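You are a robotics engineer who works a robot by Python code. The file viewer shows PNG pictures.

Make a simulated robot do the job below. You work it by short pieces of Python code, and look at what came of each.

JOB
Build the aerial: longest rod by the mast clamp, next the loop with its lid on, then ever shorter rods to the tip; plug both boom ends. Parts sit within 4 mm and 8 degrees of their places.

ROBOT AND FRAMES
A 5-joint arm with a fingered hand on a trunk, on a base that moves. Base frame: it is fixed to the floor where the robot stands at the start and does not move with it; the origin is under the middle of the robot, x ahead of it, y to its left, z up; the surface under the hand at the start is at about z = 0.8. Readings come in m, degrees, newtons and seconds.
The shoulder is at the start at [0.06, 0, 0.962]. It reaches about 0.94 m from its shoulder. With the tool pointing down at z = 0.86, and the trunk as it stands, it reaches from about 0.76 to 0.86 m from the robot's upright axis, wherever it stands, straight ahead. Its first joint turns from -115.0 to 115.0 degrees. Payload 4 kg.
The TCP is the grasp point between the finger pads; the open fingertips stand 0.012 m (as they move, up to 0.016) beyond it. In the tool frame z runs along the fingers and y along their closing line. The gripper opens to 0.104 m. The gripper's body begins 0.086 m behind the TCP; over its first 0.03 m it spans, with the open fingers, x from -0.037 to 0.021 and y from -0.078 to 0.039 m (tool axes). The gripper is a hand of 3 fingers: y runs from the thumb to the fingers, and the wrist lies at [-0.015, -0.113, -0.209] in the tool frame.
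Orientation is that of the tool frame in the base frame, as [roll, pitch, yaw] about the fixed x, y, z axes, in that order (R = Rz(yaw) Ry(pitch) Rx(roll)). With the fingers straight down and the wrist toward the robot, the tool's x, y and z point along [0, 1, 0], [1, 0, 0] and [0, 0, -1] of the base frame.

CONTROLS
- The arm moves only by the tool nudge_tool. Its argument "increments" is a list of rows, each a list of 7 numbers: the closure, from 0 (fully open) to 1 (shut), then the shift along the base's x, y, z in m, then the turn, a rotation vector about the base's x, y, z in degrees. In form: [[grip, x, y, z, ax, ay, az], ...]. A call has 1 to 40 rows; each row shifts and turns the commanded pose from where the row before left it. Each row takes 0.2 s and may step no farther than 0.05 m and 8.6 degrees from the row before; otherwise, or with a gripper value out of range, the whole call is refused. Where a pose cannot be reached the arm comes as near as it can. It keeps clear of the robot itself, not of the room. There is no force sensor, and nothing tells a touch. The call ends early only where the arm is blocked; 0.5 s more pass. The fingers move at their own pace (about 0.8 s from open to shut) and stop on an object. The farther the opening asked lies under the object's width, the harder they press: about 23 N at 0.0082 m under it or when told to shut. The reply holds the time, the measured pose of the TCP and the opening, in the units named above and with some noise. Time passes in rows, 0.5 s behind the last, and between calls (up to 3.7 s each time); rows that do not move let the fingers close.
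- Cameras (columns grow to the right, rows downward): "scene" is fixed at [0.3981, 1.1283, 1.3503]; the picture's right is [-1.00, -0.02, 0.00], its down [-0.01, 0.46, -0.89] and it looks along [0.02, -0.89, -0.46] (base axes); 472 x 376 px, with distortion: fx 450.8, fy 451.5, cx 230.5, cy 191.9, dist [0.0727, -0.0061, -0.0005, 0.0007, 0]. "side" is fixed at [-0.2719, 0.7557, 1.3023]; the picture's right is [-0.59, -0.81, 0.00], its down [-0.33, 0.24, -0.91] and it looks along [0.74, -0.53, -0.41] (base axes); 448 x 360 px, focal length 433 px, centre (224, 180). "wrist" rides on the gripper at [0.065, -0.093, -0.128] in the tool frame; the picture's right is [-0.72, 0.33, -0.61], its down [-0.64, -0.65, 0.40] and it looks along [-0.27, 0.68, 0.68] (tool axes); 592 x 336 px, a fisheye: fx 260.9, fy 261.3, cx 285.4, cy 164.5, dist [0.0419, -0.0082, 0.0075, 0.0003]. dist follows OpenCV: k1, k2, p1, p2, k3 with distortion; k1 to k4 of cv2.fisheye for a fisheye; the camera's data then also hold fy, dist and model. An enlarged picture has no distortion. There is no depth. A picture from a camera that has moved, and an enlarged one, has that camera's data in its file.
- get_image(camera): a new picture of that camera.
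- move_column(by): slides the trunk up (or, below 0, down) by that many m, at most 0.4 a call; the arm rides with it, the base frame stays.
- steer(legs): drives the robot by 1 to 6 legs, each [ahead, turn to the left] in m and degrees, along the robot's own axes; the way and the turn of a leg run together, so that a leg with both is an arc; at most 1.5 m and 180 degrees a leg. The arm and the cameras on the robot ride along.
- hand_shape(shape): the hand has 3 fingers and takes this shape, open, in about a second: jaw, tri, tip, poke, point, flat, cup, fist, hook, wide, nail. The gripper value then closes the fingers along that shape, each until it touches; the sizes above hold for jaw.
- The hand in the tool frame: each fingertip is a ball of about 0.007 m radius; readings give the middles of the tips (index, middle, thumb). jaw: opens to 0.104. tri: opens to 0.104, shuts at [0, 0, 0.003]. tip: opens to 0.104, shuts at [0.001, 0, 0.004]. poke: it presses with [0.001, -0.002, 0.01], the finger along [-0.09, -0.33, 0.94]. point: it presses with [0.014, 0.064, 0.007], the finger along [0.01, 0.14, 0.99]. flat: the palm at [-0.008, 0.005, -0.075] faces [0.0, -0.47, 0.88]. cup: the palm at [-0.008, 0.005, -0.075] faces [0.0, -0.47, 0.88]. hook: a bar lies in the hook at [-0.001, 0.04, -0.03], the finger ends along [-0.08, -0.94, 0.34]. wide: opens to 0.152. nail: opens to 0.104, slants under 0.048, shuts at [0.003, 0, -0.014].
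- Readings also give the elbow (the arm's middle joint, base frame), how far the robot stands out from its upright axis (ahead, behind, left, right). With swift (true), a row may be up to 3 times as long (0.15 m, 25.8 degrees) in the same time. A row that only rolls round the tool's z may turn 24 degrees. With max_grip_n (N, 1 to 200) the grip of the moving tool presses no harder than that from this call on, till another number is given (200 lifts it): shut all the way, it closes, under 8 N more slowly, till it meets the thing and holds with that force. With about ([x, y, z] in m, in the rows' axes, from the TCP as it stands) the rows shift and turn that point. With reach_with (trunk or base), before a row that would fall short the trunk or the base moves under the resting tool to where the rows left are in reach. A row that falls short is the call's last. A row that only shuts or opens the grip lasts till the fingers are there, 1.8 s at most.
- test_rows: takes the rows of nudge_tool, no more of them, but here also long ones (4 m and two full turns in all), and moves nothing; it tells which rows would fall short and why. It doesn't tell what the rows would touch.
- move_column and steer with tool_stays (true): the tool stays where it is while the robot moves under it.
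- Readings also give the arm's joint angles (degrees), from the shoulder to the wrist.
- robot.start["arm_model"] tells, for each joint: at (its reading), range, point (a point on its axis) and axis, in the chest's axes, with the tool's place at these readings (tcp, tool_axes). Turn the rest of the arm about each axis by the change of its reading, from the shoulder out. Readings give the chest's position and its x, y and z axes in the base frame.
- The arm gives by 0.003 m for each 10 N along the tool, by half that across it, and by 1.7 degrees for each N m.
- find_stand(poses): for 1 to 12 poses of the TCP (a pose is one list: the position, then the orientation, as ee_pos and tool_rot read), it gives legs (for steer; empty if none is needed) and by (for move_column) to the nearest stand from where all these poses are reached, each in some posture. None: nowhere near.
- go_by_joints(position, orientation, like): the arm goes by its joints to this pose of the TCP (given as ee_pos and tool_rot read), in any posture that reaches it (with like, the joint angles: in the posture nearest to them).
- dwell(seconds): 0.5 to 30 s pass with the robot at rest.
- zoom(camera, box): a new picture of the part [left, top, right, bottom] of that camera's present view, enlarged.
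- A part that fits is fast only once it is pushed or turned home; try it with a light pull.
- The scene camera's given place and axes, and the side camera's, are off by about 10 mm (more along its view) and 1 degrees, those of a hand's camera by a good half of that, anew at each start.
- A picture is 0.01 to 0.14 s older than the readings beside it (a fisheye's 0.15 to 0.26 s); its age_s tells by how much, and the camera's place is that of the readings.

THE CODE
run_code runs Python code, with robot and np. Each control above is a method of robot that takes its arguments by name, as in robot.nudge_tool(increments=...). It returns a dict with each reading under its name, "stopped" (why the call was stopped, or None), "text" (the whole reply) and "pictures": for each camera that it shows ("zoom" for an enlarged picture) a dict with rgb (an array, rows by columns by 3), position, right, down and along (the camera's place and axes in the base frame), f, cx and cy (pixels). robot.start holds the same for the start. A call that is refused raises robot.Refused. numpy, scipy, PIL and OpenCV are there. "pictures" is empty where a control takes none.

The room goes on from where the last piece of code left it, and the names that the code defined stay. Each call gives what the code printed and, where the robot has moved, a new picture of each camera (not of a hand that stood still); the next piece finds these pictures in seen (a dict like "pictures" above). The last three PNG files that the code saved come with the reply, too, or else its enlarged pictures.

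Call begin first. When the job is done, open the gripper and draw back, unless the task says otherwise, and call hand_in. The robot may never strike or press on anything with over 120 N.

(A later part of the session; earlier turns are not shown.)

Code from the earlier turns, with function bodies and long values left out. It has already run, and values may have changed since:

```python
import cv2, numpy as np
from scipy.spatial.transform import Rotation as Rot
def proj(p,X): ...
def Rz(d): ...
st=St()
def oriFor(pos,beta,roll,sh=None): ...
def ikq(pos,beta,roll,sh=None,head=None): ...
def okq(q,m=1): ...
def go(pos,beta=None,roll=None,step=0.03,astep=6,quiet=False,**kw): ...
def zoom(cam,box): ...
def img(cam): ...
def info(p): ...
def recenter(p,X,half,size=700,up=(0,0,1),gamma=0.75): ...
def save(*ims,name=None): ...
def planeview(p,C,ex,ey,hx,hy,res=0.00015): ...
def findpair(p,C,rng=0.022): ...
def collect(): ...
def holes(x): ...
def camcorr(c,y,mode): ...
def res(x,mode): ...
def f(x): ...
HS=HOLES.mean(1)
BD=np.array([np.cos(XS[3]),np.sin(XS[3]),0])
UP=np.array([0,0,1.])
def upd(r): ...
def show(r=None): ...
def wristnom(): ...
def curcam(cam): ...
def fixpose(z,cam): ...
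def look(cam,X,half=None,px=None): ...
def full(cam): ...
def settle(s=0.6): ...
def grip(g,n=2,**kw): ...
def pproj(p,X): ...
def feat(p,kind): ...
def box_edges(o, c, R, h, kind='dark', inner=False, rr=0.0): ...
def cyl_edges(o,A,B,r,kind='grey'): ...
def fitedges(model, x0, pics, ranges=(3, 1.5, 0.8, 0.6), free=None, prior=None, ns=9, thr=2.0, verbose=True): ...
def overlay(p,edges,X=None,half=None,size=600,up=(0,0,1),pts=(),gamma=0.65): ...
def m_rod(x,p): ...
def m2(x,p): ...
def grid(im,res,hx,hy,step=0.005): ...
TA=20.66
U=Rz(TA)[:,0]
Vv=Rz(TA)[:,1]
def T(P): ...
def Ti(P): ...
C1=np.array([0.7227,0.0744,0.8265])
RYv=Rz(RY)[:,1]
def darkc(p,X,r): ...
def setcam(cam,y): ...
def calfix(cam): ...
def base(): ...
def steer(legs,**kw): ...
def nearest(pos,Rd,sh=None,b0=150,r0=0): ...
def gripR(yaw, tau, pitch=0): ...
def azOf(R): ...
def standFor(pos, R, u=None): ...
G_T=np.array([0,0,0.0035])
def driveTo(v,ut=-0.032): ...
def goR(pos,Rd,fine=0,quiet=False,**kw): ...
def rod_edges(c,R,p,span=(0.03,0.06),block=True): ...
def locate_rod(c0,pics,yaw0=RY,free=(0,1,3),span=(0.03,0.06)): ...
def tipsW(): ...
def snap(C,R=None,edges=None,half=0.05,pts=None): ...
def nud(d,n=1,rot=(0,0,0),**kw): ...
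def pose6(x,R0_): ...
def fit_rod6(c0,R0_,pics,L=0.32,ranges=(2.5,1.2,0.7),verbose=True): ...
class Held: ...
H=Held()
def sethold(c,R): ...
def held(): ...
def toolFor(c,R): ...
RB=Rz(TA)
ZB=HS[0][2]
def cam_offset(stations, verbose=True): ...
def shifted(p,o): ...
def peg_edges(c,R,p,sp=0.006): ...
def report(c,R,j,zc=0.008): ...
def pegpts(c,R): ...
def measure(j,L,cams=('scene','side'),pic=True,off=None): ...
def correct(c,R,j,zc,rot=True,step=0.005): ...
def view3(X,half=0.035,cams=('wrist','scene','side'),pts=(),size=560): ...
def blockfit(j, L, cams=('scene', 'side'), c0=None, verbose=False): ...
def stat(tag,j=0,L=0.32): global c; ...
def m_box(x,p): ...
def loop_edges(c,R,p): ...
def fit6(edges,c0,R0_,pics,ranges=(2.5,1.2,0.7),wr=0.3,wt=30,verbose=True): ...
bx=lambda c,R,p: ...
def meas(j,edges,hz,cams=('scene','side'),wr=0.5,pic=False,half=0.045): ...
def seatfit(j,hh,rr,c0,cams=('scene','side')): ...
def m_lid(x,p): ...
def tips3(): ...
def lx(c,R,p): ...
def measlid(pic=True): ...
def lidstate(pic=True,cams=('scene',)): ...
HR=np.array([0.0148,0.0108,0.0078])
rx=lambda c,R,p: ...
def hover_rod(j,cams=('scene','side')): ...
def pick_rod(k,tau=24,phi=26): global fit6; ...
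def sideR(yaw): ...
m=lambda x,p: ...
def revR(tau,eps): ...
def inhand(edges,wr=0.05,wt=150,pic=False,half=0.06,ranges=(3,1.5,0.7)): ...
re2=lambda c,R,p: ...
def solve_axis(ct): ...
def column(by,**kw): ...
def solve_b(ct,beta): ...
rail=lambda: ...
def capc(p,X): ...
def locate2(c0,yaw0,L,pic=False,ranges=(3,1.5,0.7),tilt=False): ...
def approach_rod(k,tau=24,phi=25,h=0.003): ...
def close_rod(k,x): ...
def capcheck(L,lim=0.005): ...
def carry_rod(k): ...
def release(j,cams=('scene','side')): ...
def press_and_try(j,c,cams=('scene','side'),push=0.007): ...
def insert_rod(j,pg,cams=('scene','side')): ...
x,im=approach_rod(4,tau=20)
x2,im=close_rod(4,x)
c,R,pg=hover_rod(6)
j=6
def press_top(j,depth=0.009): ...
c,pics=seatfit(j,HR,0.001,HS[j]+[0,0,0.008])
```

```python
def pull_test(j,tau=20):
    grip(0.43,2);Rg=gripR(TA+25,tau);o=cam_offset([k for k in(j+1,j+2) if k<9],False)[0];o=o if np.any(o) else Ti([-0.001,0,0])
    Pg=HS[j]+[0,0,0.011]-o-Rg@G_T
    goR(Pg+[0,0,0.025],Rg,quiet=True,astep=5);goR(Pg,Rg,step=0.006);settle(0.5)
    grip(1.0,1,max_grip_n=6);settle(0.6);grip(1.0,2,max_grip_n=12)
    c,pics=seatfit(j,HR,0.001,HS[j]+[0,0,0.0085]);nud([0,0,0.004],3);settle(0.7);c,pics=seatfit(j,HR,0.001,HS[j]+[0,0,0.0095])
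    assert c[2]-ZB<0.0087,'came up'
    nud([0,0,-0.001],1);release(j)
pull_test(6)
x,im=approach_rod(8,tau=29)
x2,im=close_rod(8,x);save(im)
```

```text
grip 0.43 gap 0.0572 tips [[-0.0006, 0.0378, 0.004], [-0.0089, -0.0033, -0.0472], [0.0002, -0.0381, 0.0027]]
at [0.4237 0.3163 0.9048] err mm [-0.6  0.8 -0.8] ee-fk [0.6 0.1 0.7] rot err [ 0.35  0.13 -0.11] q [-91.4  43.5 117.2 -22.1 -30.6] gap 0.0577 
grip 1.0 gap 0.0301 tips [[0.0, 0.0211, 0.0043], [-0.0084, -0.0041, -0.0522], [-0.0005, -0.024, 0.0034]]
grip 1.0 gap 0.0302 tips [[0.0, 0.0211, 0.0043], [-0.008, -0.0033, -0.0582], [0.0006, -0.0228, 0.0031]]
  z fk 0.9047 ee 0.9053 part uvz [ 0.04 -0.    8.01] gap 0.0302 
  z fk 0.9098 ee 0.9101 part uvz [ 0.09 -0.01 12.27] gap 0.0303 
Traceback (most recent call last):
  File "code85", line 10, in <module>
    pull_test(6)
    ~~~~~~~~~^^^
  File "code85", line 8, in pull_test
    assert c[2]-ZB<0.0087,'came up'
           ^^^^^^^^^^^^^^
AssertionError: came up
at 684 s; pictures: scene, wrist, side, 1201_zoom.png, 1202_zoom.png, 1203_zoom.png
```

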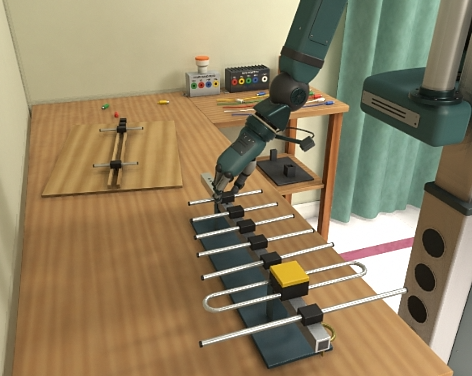

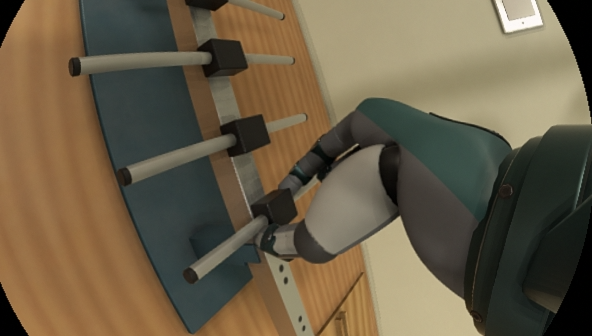

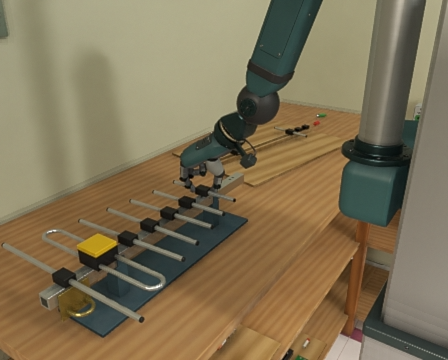

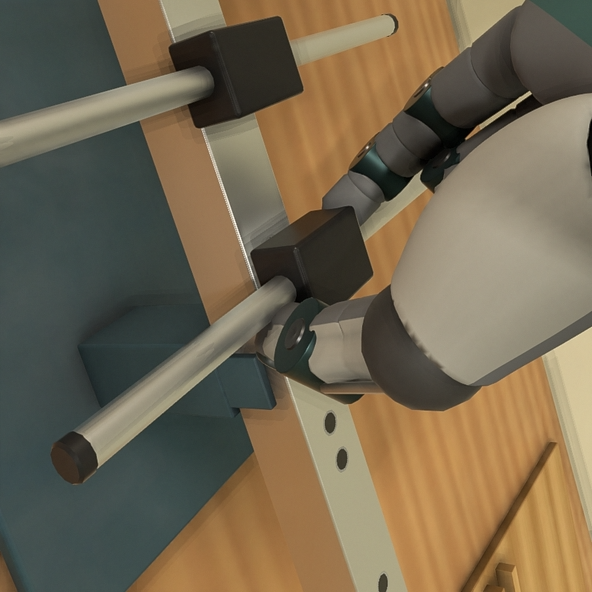

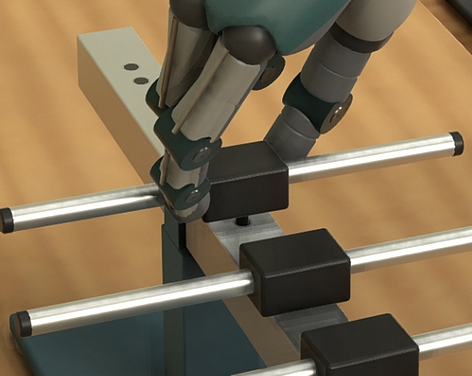

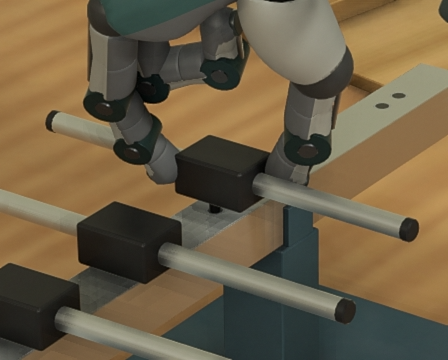

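```python
nud([0,0,-0.005],4);settle(0.5);c,pics=seatfit(j,HR,0.001,HS[j]+[0,0,0.008])
grip(0.45,2);nud([0,0,0.035],5);settle(0.5);c,pics=seatfit(j,HR,0.001,HS[j]+[0,0,0.008])
ims=press_top(6,0.010);settle(0.5);c,pics=seatfit(j,HR,0.001,HS[j]+[0,0,0.008])
def pull_test(j,tau=20,n=2):
    grip(0.43,2);Rg=gripR(TA+25,tau);o=cam_offset([k for k in(j+1,j+2) if k<9],False)[0];o=o if np.any(o) else Ti([-0.001,0,0])
    Pg=HS[j]+[0,0,0.011]-o-Rg@G_T
    goR(Pg+[0,0,0.025],Rg,quiet=True,astep=5);goR(Pg,Rg,step=0.006);settle(0.5)
    grip(1.0,1,max_grip_n=5);settle(0.8);grip(1.0,2,max_grip_n=8)
    c,pics=seatfit(j,HR,0.001,HS[j]+[0,0,0.0085])
    for i in range(n):
        nud([0,0,0.001],2);settle(0.6);c,pics=seatfit(j,HR,0.001,HS[j]+[0,0,0.0085])
    return c
c=pull_test(6)
```

```text
z fk 0.9053 ee 0.9057 part uvz [0.13 0.28 7.76] gap 0.0303 
grip 0.45 gap 0.0573 tips [[0.0002, 0.0355, 0.0044], [-0.0098, -0.0046, -0.048], [-0.0004, -0.0365, 0.0027]]
  z fk 0.9399 ee 0.9397 part uvz [0.1  0.13 7.76] gap 0.0574 
grip 0.97 gap 0.005 tips [[0.0016, 0.0046, 0.0031], [-0.0089, -0.0035, -0.0502], [-0.0003, -0.0066, 0.0015]]
at [0.4254 0.3154 0.9219] err mm [-0.2  0.3 -0.5] ee-fk [2.  1.1 0.5] rot err [ 0.23 -0.11 -0.21] q [-89.1  40.9 115.1 -12.7   0.3] gap 0.0048 
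  z fk 0.9203 ee 0.9203 part uvz [ 0.04 -0.13  7.98] gap 0.0052 
  z fk 0.9411 ee 0.9422 part uvz [0.01 0.01 8.11] gap 0.0042 
grip 0.43 gap 0.0584 tips [[0.0001, 0.0368, 0.004], [-0.0092, -0.0034, -0.0467], [-0.0007, -0.0372, 0.0034]]
at [0.4244 0.3152 0.9053] err mm [-0.3 -0.6 -0.3] ee-fk [0.9 0.2 0.3] rot err [-0.01  0.3   0.09] q [-91.3  43.4 117.  -21.5 -31. ] gap 0.0584 
grip 1.0 gap 0.0323 tips [[0.0009, 0.0214, 0.0041], [-0.0088, -0.0041, -0.051], [-0.0008, -0.0262, 0.0023]]
grip 1.0 gap 0.0332 tips [[0.0, 0.0201, 0.0042], [-0.0092, -0.0043, -0.0542], [-0.0008, -0.0262, 0.0023]]
  z fk 0.9058 ee 0.9055 part uvz [ 0.04 -0.18  7.97] gap 0.0332 
  z fk 0.9064 ee 0.9059 part uvz [ 0.04 -0.12  8.  ] gap 0.0332 
  z fk 0.9077 ee 0.9076 part uvz [ 0.05 -0.02  8.01] gap 0.0332
at 711 s; pictures: scene, wrist, side, 1261_zoom.png, 1262_zoom.png, 1263_zoom.png
```

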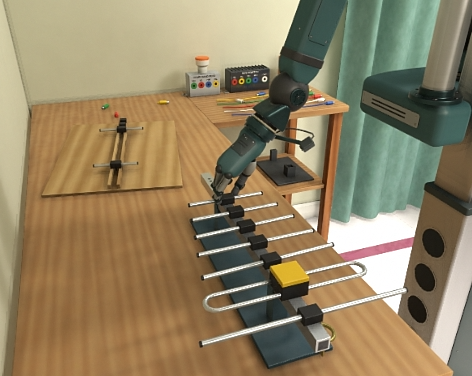

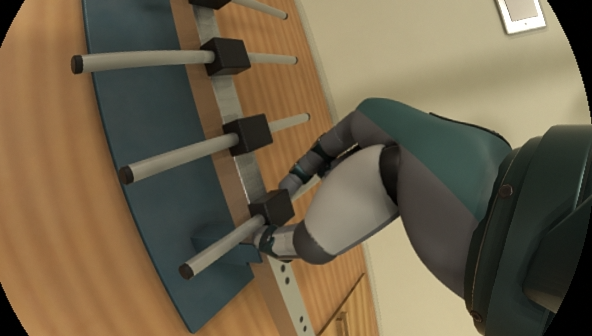

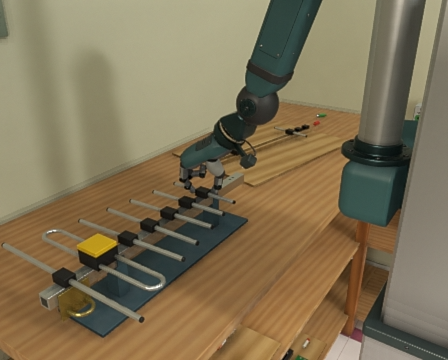

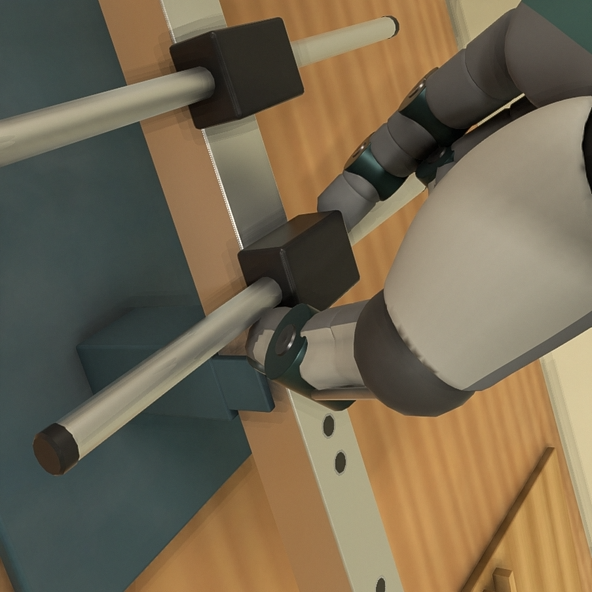

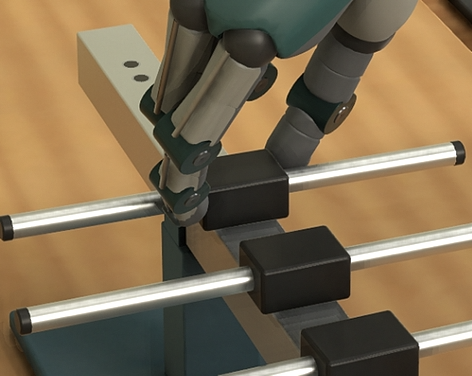

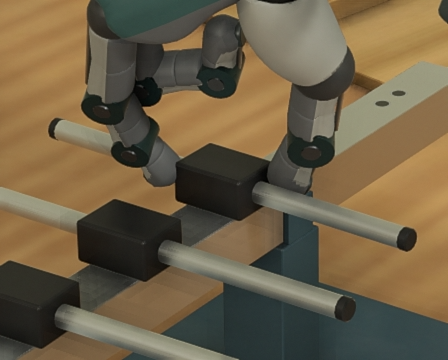

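```python
nud([0,0,-0.001],1);grip(0.45,2);nud([0,0,0.07],7);settle(0.5);c,pics=seatfit(j,HR,0.001,HS[j]+[0,0,0.008])
x,im=approach_rod(8,tau=29)
x2,im=close_rod(8,x);save(im)
```

```text
grip 0.45 gap 0.0568 tips [[0.0001, 0.0353, 0.0039], [-0.0096, -0.0043, -0.047], [-0.0003, -0.0373, 0.0035]]
  z fk 0.9760 ee 0.9763 part uvz [-0.02 -0.03  8.08] gap 0.0568 
stand -0.2426095888174658
steer [[np.float64(0.4455463243468333), 0]] -> u,v,hd [ -0.0346  -0.2459 -90.4165] [0.0529, -0.2478, -69.8] stop None
grip 0.43 gap 0.0582 tips [[0.0001, 0.0353, 0.0039], [-0.0096, -0.0043, -0.047], [-0.0003, -0.0373, 0.0035]]
 loc [ 0.7838 -0.2846  0.8278  9.648 ] inl 42/43 cap area 0.94 res [0. 0. 0.]
at [ 0.7833 -0.2832  0.8334] err mm [ 0.5  0.  -0.4] ee-fk [-0.1 -0.2 -1.2] rot err [ 0.17 -0.18  0.28] q [-72.1  69.5  75.6 -11.  -42.4] gap 0.0584 
 loc [ 0.7838 -0.284   0.8277  9.7347] inl 46/46 cap area 0.94 res [ 0.01 -0.01  0.01]
 err along, lateral, z [-0.15  0.73  0.28] phi 25.2
 loc [ 0.7838 -0.2841  0.8279  9.6935] inl 46/46 cap area 0.94 res [ 0.   -0.01  0.01]
 err along, lateral, z [-0.44  0.81 -0.49] phi 25.2
 loc [ 0.7839 -0.2843  0.8275  9.7693] inl 47/47 cap area 0.94 res [-0.   -0.01  0.01]
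 err along, lateral, z [ 0.8  -0.24 -0.19] phi 25.2
grip 1.0 gap 0.0304 tips [[-0.0001, 0.0206, 0.0032], [-0.0096, -0.0036, -0.0518], [0.0, -0.0253, 0.0033]]
grip 1.0 gap 0.029 tips [[-0.0002, 0.019, 0.0033], [-0.0088, -0.0022, -0.0583], [-0.0001, -0.0254, 0.0032]]
 loc [ 0.7802 -0.2852  0.8303  7.0029] inl 30/40 cap area 0.95 res [ 0.01 -0.    0.01]
yaw change -2.8 shift [-3.7 -0.9  2.8] gap 0.029
tips in part frame [[20.3, 9.1, 1.2], [-19.0, -11.6, 1.0]]
at 732 s; pictures: scene, wrist, side, v074.png
```

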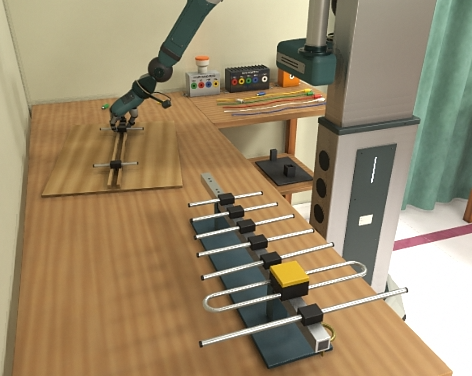

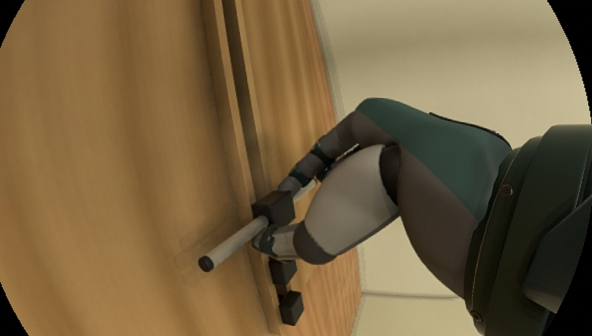

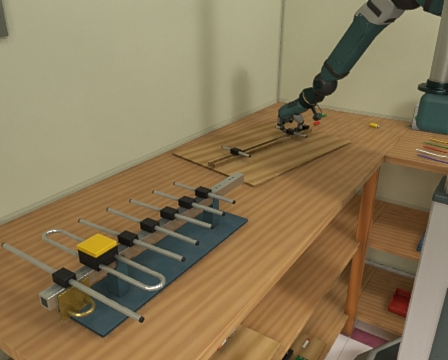

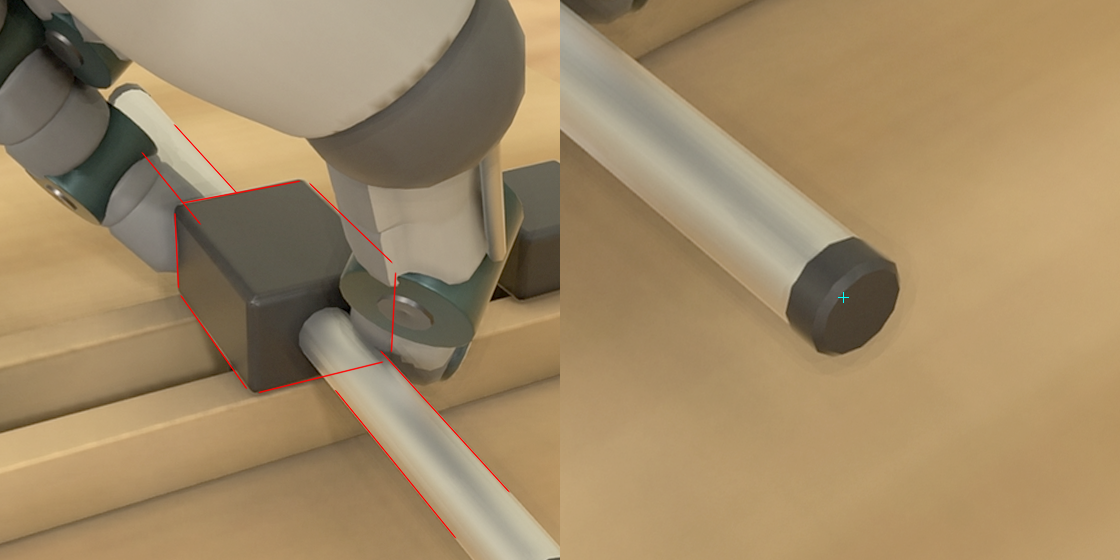

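```python
sethold(x[:3],Rz(x[3]))
carry_rod(8)
c,R,pg=hover_rod(7)
```

```text
cap off by 1.7 mm (area 0.93) gap 0.0289
 cap off by 1.7 mm (area 0.93) gap 0.0289
 cap off by 2.1 mm (area 0.92) gap 0.029
steer [[np.float64(-0.4809500641792399), 0]] -> u,v,hd [ -0.0305   0.2381 -90.5579] [-0.114, 0.2111, -70.0] stop None
at [0.4434 0.2639 0.9261] err mm [ 0.1 -0.1 -0.2] ee-fk [-0.4 -1.2  0.6] rot err [-0.16 -0.24 -0.21] q [-82.7  41.1 120.  -27.2 -42.7] gap 0.0287 
fit n 120 inl 107 rms 0.16
  off [-0.7 -1.   0.3] vs held [-1.4 -1.3  1.8] | pegs uv, z [-1.34 -3.25 13.87] rot uvz [-2.59 -2.54 -0.39]
at 748 s; pictures: scene, wrist, side, v075.png
```

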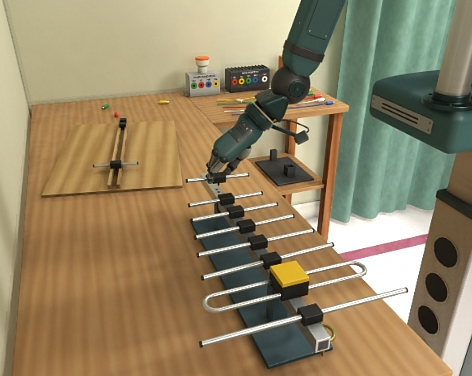

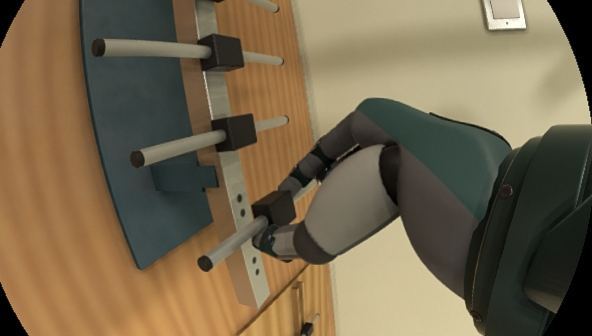

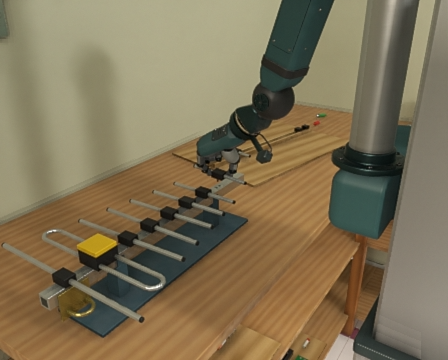

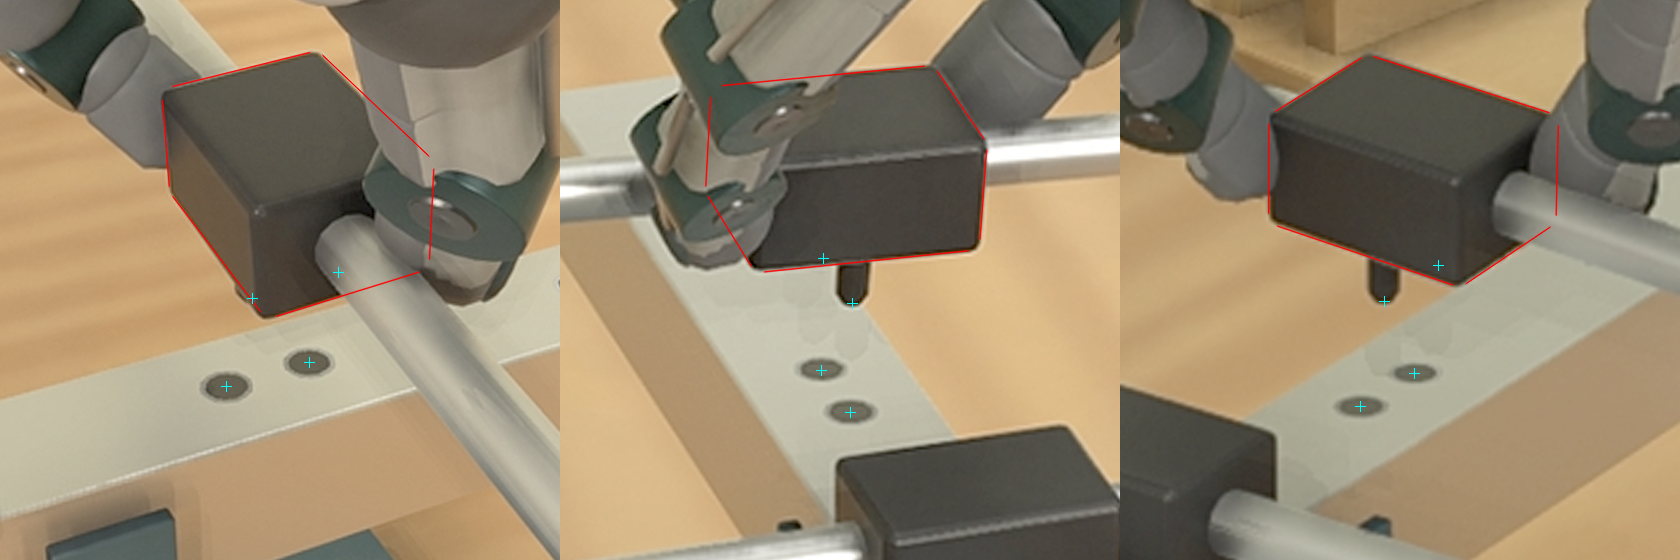

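```python
_cam_offset=cam_offset
DONE=[0,2,3,4,5,6]
def cam_offset(stations,verbose=True):
    o,got=_cam_offset([k for k in stations if k not in DONE and k!=1],False)
    if len(got)>=2: return o,got
    ks=[k for k in DONE if 40<proj(wristnom(),HS[k])[0][0]<300 and 30<proj(wristnom(),HS[k])[0][1]<310 and k!=cam_offset.skip][-3:]
    if not ks: return o,got
    ps=[dict(look('wrist',HS[k]+[0,0,0.008],px=100),k=k) for k in ks]
    x=fitedges(lambda x,p:rx(HS[p['k']]+[0,0,0.00805]-x,RB,p),o,ps,ranges=(3,1.5,0.7),prior=lambda x:(x-o)*(1000 if got else 200),verbose=False)
    return x,ks
cam_offset.skip=-1
def seat_rod(j,c,R,pg):
    o=cam_offset([j,j+1][:9-j])[0];sethold(c-o,R)
    correct(c,R,j,0.022);c,R,pg=meas(j,rx,0.008)
    nud(HS[j]+[0,0,0.003]-pg,3);settle(0.7);c,R,pg=meas(j,rx,0.008);d=HS[j]-pg
    if np.hypot(d[0],d[1])>0.0009:
        nud([d[0],d[1],0],2);settle(0.7);c,R,pg=meas(j,rx,0.008);d=HS[j]-pg;assert np.hypot(d[0],d[1])<0.0015
    nud([d[0]*0.8,d[1]*0.8,d[2]+0.0015],2);nud([0,0,-0.005],4);settle(0.5)
    c,pics=seatfit(j,HR,0.001,HS[j]+[0,0,0.0125])
    if c[2]-ZB>0.0142: save(*[overlay(p,rx(c,RB,p),c,0.035,560) for p in pics]);raise Exception('did not enter')
    nud([0,0,ZB+0.008-c[2]-0.002],4);settle(0.6);c,pics=seatfit(j,HR,0.001,HS[j]+[0,0,0.008])
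    nud([0,0,0.001],1);grip(0.45,2);nud([0,0,0.035],5);settle(0.5);print('loose?');c,pics=seatfit(j,HR,0.001,HS[j]+[0,0,0.008])
    ims=press_top(j,0.010);settle(0.5);print('pressed');c,pics=seatfit(j,HR,0.001,HS[j]+[0,0,0.008]);save(*ims)
seat_rod(7,c,R,pg)
c=pull_test(7,tau=29)
```

```text
fit n 117 inl 109 rms 0.15
  off [-1.2 -0.7  0.7] vs held [ 0.6 -0.1 -0.5] | pegs uv, z [0.09 0.59 5.95] rot uvz [-1.6   0.15 -1.4 ]
fit n 118 inl 110 rms 0.14
  off [-1.2 -0.8  1. ] vs held [ 1.  -0.6 -0.3] | pegs uv, z [-0.43 -1.19  3.57] rot uvz [-2.41  0.53  0.23]
fit n 123 inl 110 rms 0.18
  off [-1.3 -0.7  1.2] vs held [ 0.9 -0.5 -0.6] | pegs uv, z [0.1  0.15 3.04] rot uvz [-1.6   0.21 -0.73]
  z fk 0.9092 ee 0.9105 part uvz [ 0.11  0.68 12.85] gap 0.0281 
  z fk 0.9040 ee 0.9046 part uvz [ 0.05 -0.18  7.97] gap 0.0281 
grip 0.45 gap 0.059 tips [[0.0007, 0.0351, 0.0038], [-0.0093, -0.005, -0.0484], [0.0004, -0.0366, 0.0029]]
loose?
  z fk 0.9382 ee 0.9397 part uvz [-0.01 -0.15  8.05] gap 0.0585 
grip 0.97 gap 0.0028 tips [[0.0014, 0.0079, 0.004], [-0.0089, -0.0041, -0.0462], [0.0011, -0.0087, 0.0029]]
at [0.4457 0.2633 0.9217] err mm [-0.  -0.4  0.1] ee-fk [-0.2 -1.5  1.5] rot err [-0.05 -0.09  0.05] q [-79.7  41.4 113.6 -11.6  -0.1] gap 0.0035 
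  z fk 0.9185 ee 0.9188 part uvz [ 0.01 -0.13  8.11] gap 0.0054 
pressed
  z fk 0.9402 ee 0.9392 part uvz [-0.03 -0.19  8.04] gap 0.0012 
grip 0.43 gap 0.0582 tips [[0.0001, 0.0366, 0.004], [-0.0086, -0.0037, -0.0469], [-0.0001, -0.0381, 0.0028]]
at [0.445  0.2641 0.905 ] err mm [ 0.5 -0.3 -0.4] ee-fk [ 0.1 -0.1  1. ] rot err [ 0.02  0.03 -0.12] q [-82.7  44.6 118.3 -28.6 -42.6] gap 0.0582 
grip 1.0 gap 0.028 tips [[0.0006, 0.0214, 0.0054], [-0.0086, -0.0037, -0.0469], [-0.0002, -0.0281, 0.0024]]
grip 1.0 gap 0.0275 tips [[-0.0002, 0.0204, 0.0048], [-0.0088, -0.0026, -0.058], [-0.0001, -0.0252, 0.0026]]
  z fk 0.9059 ee 0.9064 part uvz [ 0.03 -0.27  7.96] gap 0.0275 
  z fk 0.9056 ee 0.9064 part uvz [ 0.04 -0.3   7.95] gap 0.0279 
  z fk 0.9063 ee 0.9065 part uvz [ 0.04 -0.27  7.97] gap 0.0275
at 782 s; pictures: scene, wrist, side, v076.png
```

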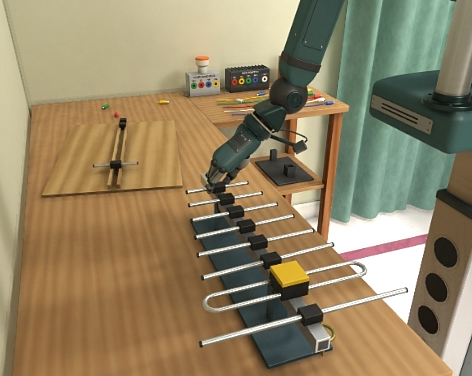

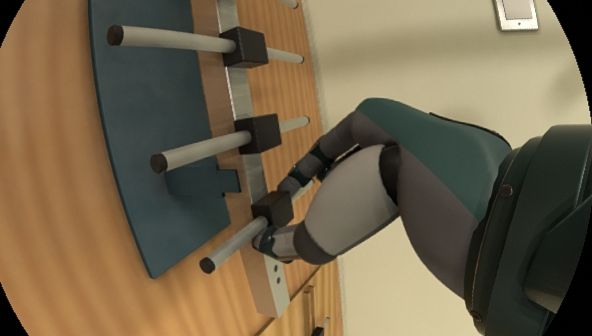

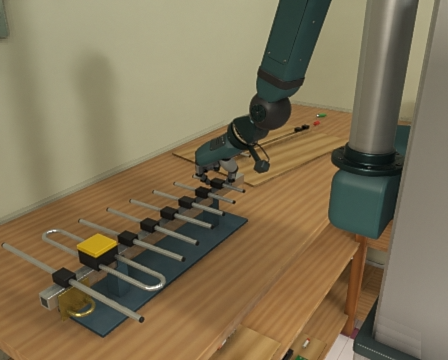

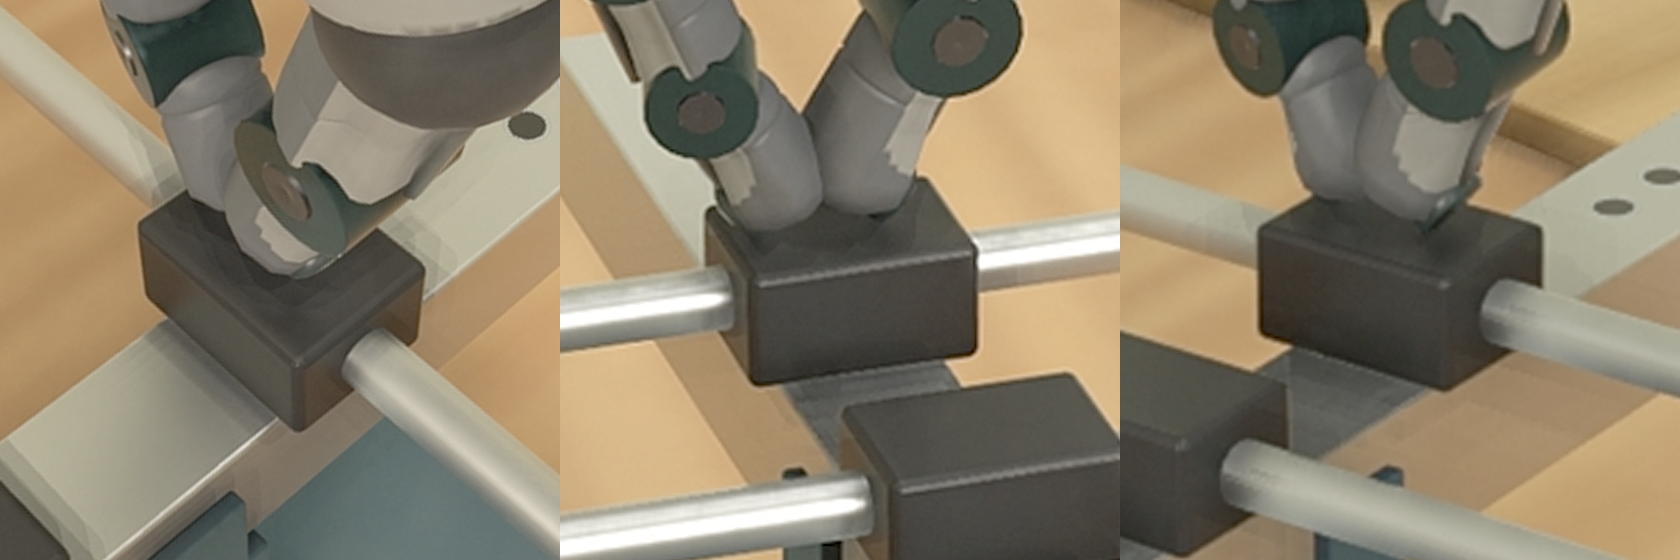

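```python
nud([0,0,-0.0015],1);grip(0.45,2);nud([0,0,0.07],7);settle(0.5);c,pics=seatfit(7,HR,0.001,HS[7]+[0,0,0.008]);DONE.append(7)
x,im=approach_rod(3,tau=20)
x2,im=close_rod(3,x);save(im)
```

```text
grip 0.45 gap 0.0579 tips [[-0.0003, 0.0361, 0.0041], [-0.0087, -0.0043, -0.0479], [0.0, -0.0369, 0.0033]]
  z fk 0.9765 ee 0.9767 part uvz [-0.03 -0.18  8.06] gap 0.0579 
stand -0.06963953366723569
steer [[np.float64(0.3072328329063335), 0]] -> u,v,hd [ -0.0341  -0.0667 -90.4527] [-0.0067, -0.0743, -70.1] stop None
grip 0.43 gap 0.059 tips [[-0.0003, 0.0361, 0.0041], [-0.0087, -0.0043, -0.0479], [0.0, -0.0369, 0.0033]]
 loc [ 0.7379 -0.0079  0.8276  9.7563] inl 44/45 cap area 0.91 res [-0.01 -0.01 -0.  ]
at [ 0.7378 -0.0075  0.8352] err mm [ 0.6 -0.6  1.3] ee-fk [-0.5  0.  -2.4] rot err [-0.07 -0.13 -0.14] q [-79.9  73.7  62.8   2.  -31.3] gap 0.0591 
 loc [ 0.738  -0.0072  0.8282  9.7434] inl 42/42 cap area 0.93 res [-0.01 -0.01 -0.  ]
 err along, lateral, z [-0.24  0.18 -0.06] phi 25.0
grip 1.0 gap 0.0306 tips [[-0.0003, 0.0199, 0.0041], [-0.0092, -0.0049, -0.051], [-0.0002, -0.0256, 0.0038]]
grip 1.0 gap 0.0288 tips [[-0.0008, 0.0187, 0.004], [-0.0088, -0.0037, -0.0585], [-0.0008, -0.0237, 0.002]]
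 loc [ 0.7375 -0.0082  0.8271  9.1704] inl 34/37 cap area 0.91 res [ 0.    0.01 -0.  ]
yaw change -0.6 shift [-0.5 -1.  -1.2] gap 0.0287
tips in part frame [[17.6, 8.1, 2.7], [-20.9, -9.6, 4.6]]
at 798 s; pictures: scene, wrist, side, v077.png
```

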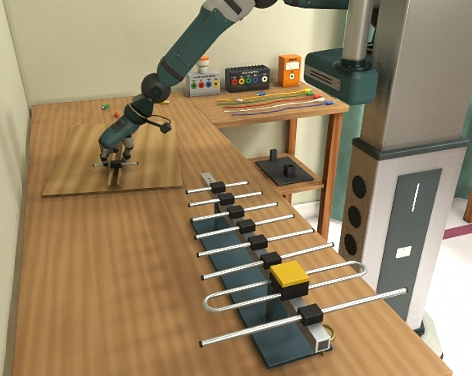

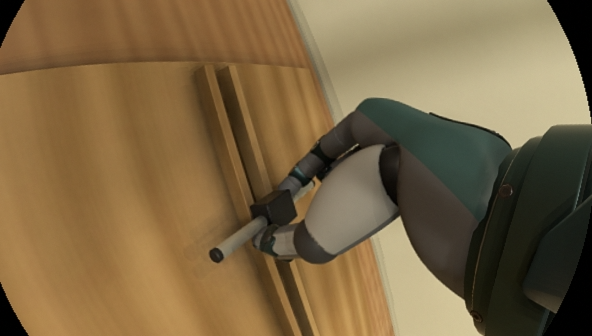

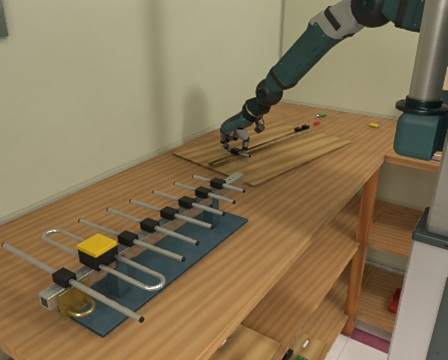

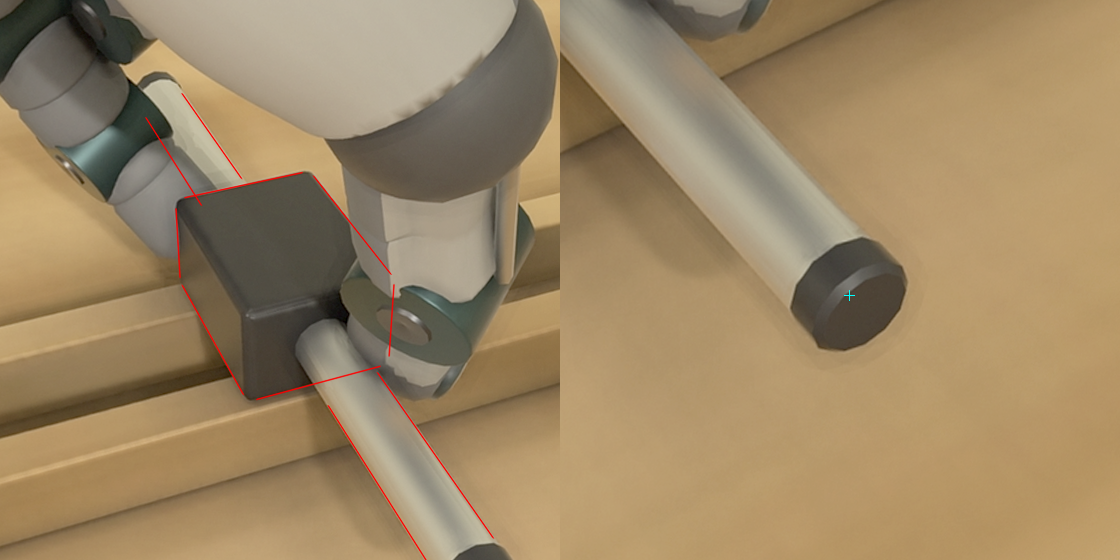

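```python
carry_rod(3)
c,R,pg=hover_rod(8)
```

```text
cap off by 0.1 mm (area 0.92) gap 0.0287
 cap off by 0.1 mm (area 0.91) gap 0.0287
 cap off by 0.3 mm (area 0.91) gap 0.0287
steer [[np.float64(-0.15941564475981423), 0]] -> u,v,hd [ -0.0339   0.092  -90.46  ] [-0.0567, 0.0729, -69.6] stop None
at [0.4635 0.2125 0.9255] err mm [ 0.2 -1.1 -0.2] ee-fk [ 0.8  0.9 -0.2] rot err [ 0.1  -0.07 -0.16] q [-91.4  40.6 117.6 -19.7 -31.2] gap 0.0287 
fit n 123 inl 111 rms 0.11
  off [ 0.2 -0.7 -0.4] vs held [-0.1  0.   0. ] | pegs uv, z [-0.6  -1.91 11.11] rot uvz [-0.45 -0.13  0.06]
at 813 s; pictures: scene, wrist, side, v078.png
```

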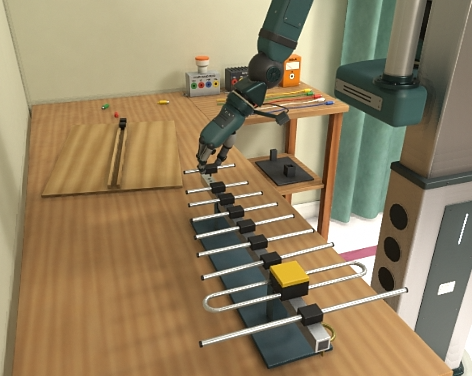

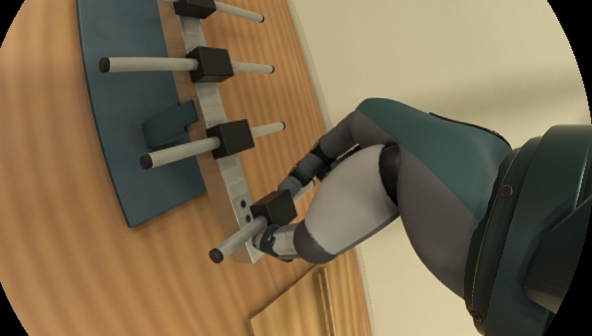

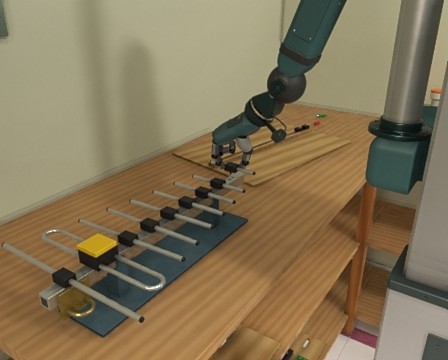

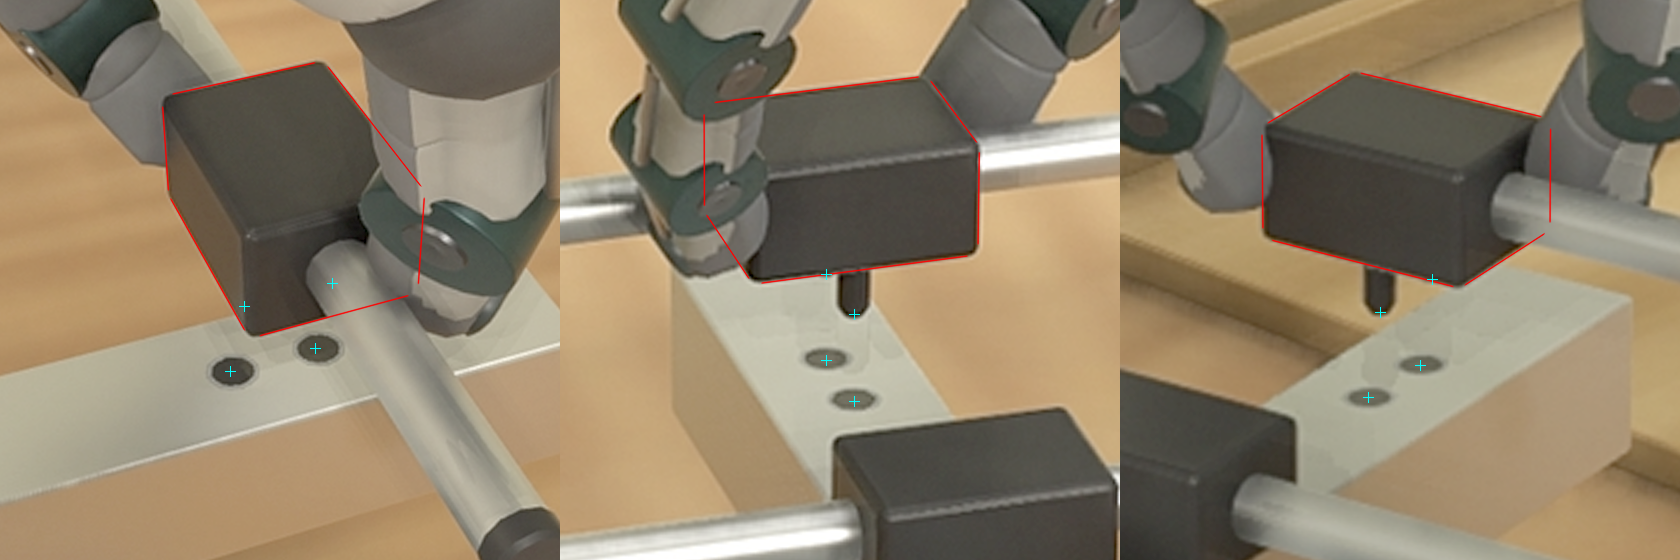

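```python
seat_rod(8,c,R,pg)
c=pull_test(8,tau=20)
```

```text
fit n 123 inl 108 rms 0.09
  off [ 0.5 -0.9 -0.9] vs held [ 0. -0. -0.] | pegs uv, z [ 0.75 -0.09  5.97] rot uvz [-0.45 -0.23  0.26]
fit n 121 inl 114 rms 0.13
  off [ 1.2 -0.6 -0.4] vs held [ 0.2 -0.5  0.3] | pegs uv, z [ 0.49 -0.44  3.67] rot uvz [-1.04  0.    2.04]
  z fk 0.9103 ee 0.9097 part uvz [ 0.14 -0.1  12.25] gap 0.0281 
  z fk 0.9056 ee 0.9062 part uvz [ 0.06 -0.29  8.02] gap 0.0281 
grip 0.45 gap 0.0594 tips [[0.0001, 0.0358, 0.0043], [-0.0088, -0.0042, -0.0466], [-0.0002, -0.0369, 0.0032]]
loose?
  z fk 0.9395 ee 0.9400 part uvz [ 0.09 -0.35  8.05] gap 0.0594 
grip 0.97 gap 0.0017 tips [[0.001, 0.0081, 0.004], [-0.0088, -0.0042, -0.0466], [0.0002, -0.0098, 0.0025]]
at [0.4643 0.2131 0.9223] err mm [ 0.3 -0.1  0.1] ee-fk [ 0.6 -1.4 -0.1] rot err [-0.18 -0.04  0.25] q [-89.3  41.  114.7 -12.2  -0.3] gap 0.0027 
  z fk 0.9205 ee 0.9193 part uvz [ 0.07 -0.29  8.09] gap 0.0042 
pressed
  z fk 0.9403 ee 0.9401 part uvz [ 0.11 -0.29  8.06] gap 0.0013 
grip 0.43 gap 0.0562 tips [[0.0001, 0.0358, 0.0041], [-0.0083, -0.0046, -0.0466], [-0.0001, -0.0375, 0.0033]]
at [0.4634 0.2134 0.9075] err mm [0.4 0.2 0.9] ee-fk [ 0.7  0.2 -1.2] rot err [0.32 0.01 0.11] q [-91.5  43.3 116.9 -21.7 -30.7] gap 0.0562 
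grip 1.0 gap 0.0314 tips [[0.0001, 0.021, 0.0042], [-0.009, -0.0029, -0.0488], [0.0002, -0.0245, 0.0045]]
grip 1.0 gap 0.032 tips [[0.0001, 0.021, 0.0042], [-0.0092, -0.0032, -0.0538], [0.0002, -0.0245, 0.0045]]
  z fk 0.9066 ee 0.9061 part uvz [ 0.07 -0.24  8.05] gap 0.032 
  z fk 0.9075 ee 0.9063 part uvz [ 0.08 -0.19  8.08] gap 0.032 
  z fk 0.9074 ee 0.9079 part uvz [ 0.07 -0.18  8.09] gap 0.0314
at 846 s; pictures: scene, wrist, side, v079.png
```

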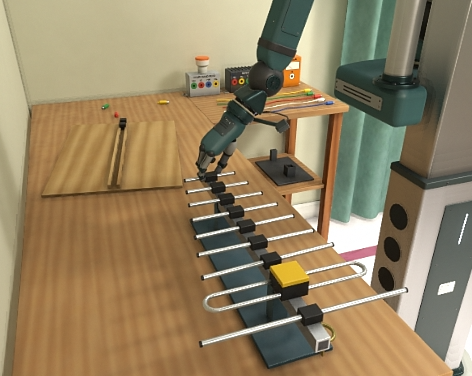

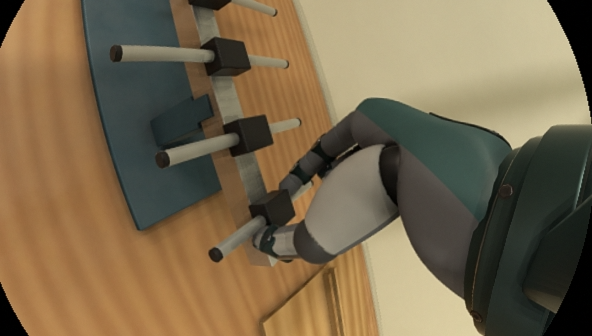

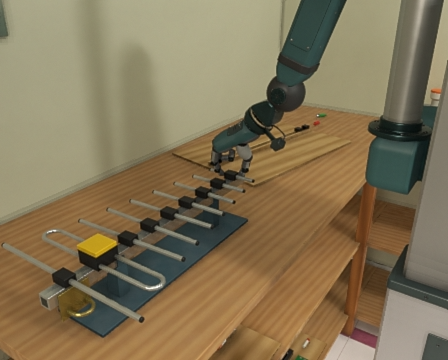

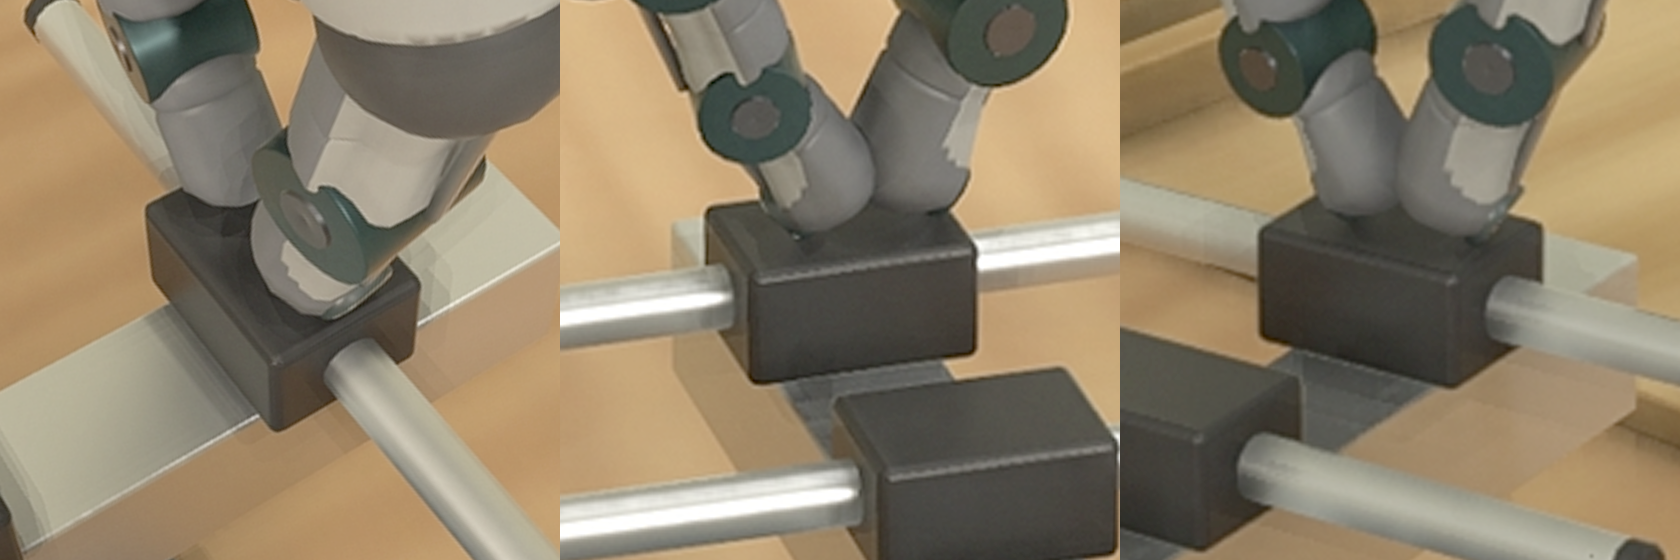

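```python
nud([0,0,-0.0015],1);grip(0.45,2);nud([0,0,0.08],7);settle(0.5);c,pics=seatfit(8,HR,0.001,HS[8]+[0,0,0.008]);DONE.append(8)
ims=[]
for cam in('scene','side'):
    for j,s in((0,1),(8,-1)):
        X=HS[j]+BD*s*0.035;z=look(cam,X,px=76);im,G=planeview(z,X,-Vv,-U,0.025,0.02,0.0001);ims.append(grid(im,0.0001,0.025,0.02))
save(np.vstack([np.hstack(ims[:2]),np.hstack(ims[2:])]))
PL=[C1-RYv*0.411,C1-RYv*0.455]
for p in PL: p[2]=0.824
z=look('scene',HS[0]+BD*0.035,px=76);im,G=planeview(z,HS[0]+BD*0.035-[0,0,0.01],-U,-UP,0.02,0.02,0.0001)
save(grid(im,0.0001,0.02,0.02),overlay(look('scene',PL[0],px=76),[],PL[0],0.035,500),overlay(look('side',PL[0],px=76),[],PL[0],0.05,500))
```

```text
grip 0.45 gap 0.0582 tips [[-0.0003, 0.036, 0.0043], [-0.0086, -0.0041, -0.0478], [0.0003, -0.0373, 0.0035]]
  z fk 0.9863 ee 0.9848 part uvz [ 0.05 -0.38  8.  ] gap 0.0582
at 850 s; pictures: scene, wrist, side, v080.png, v081.png
```

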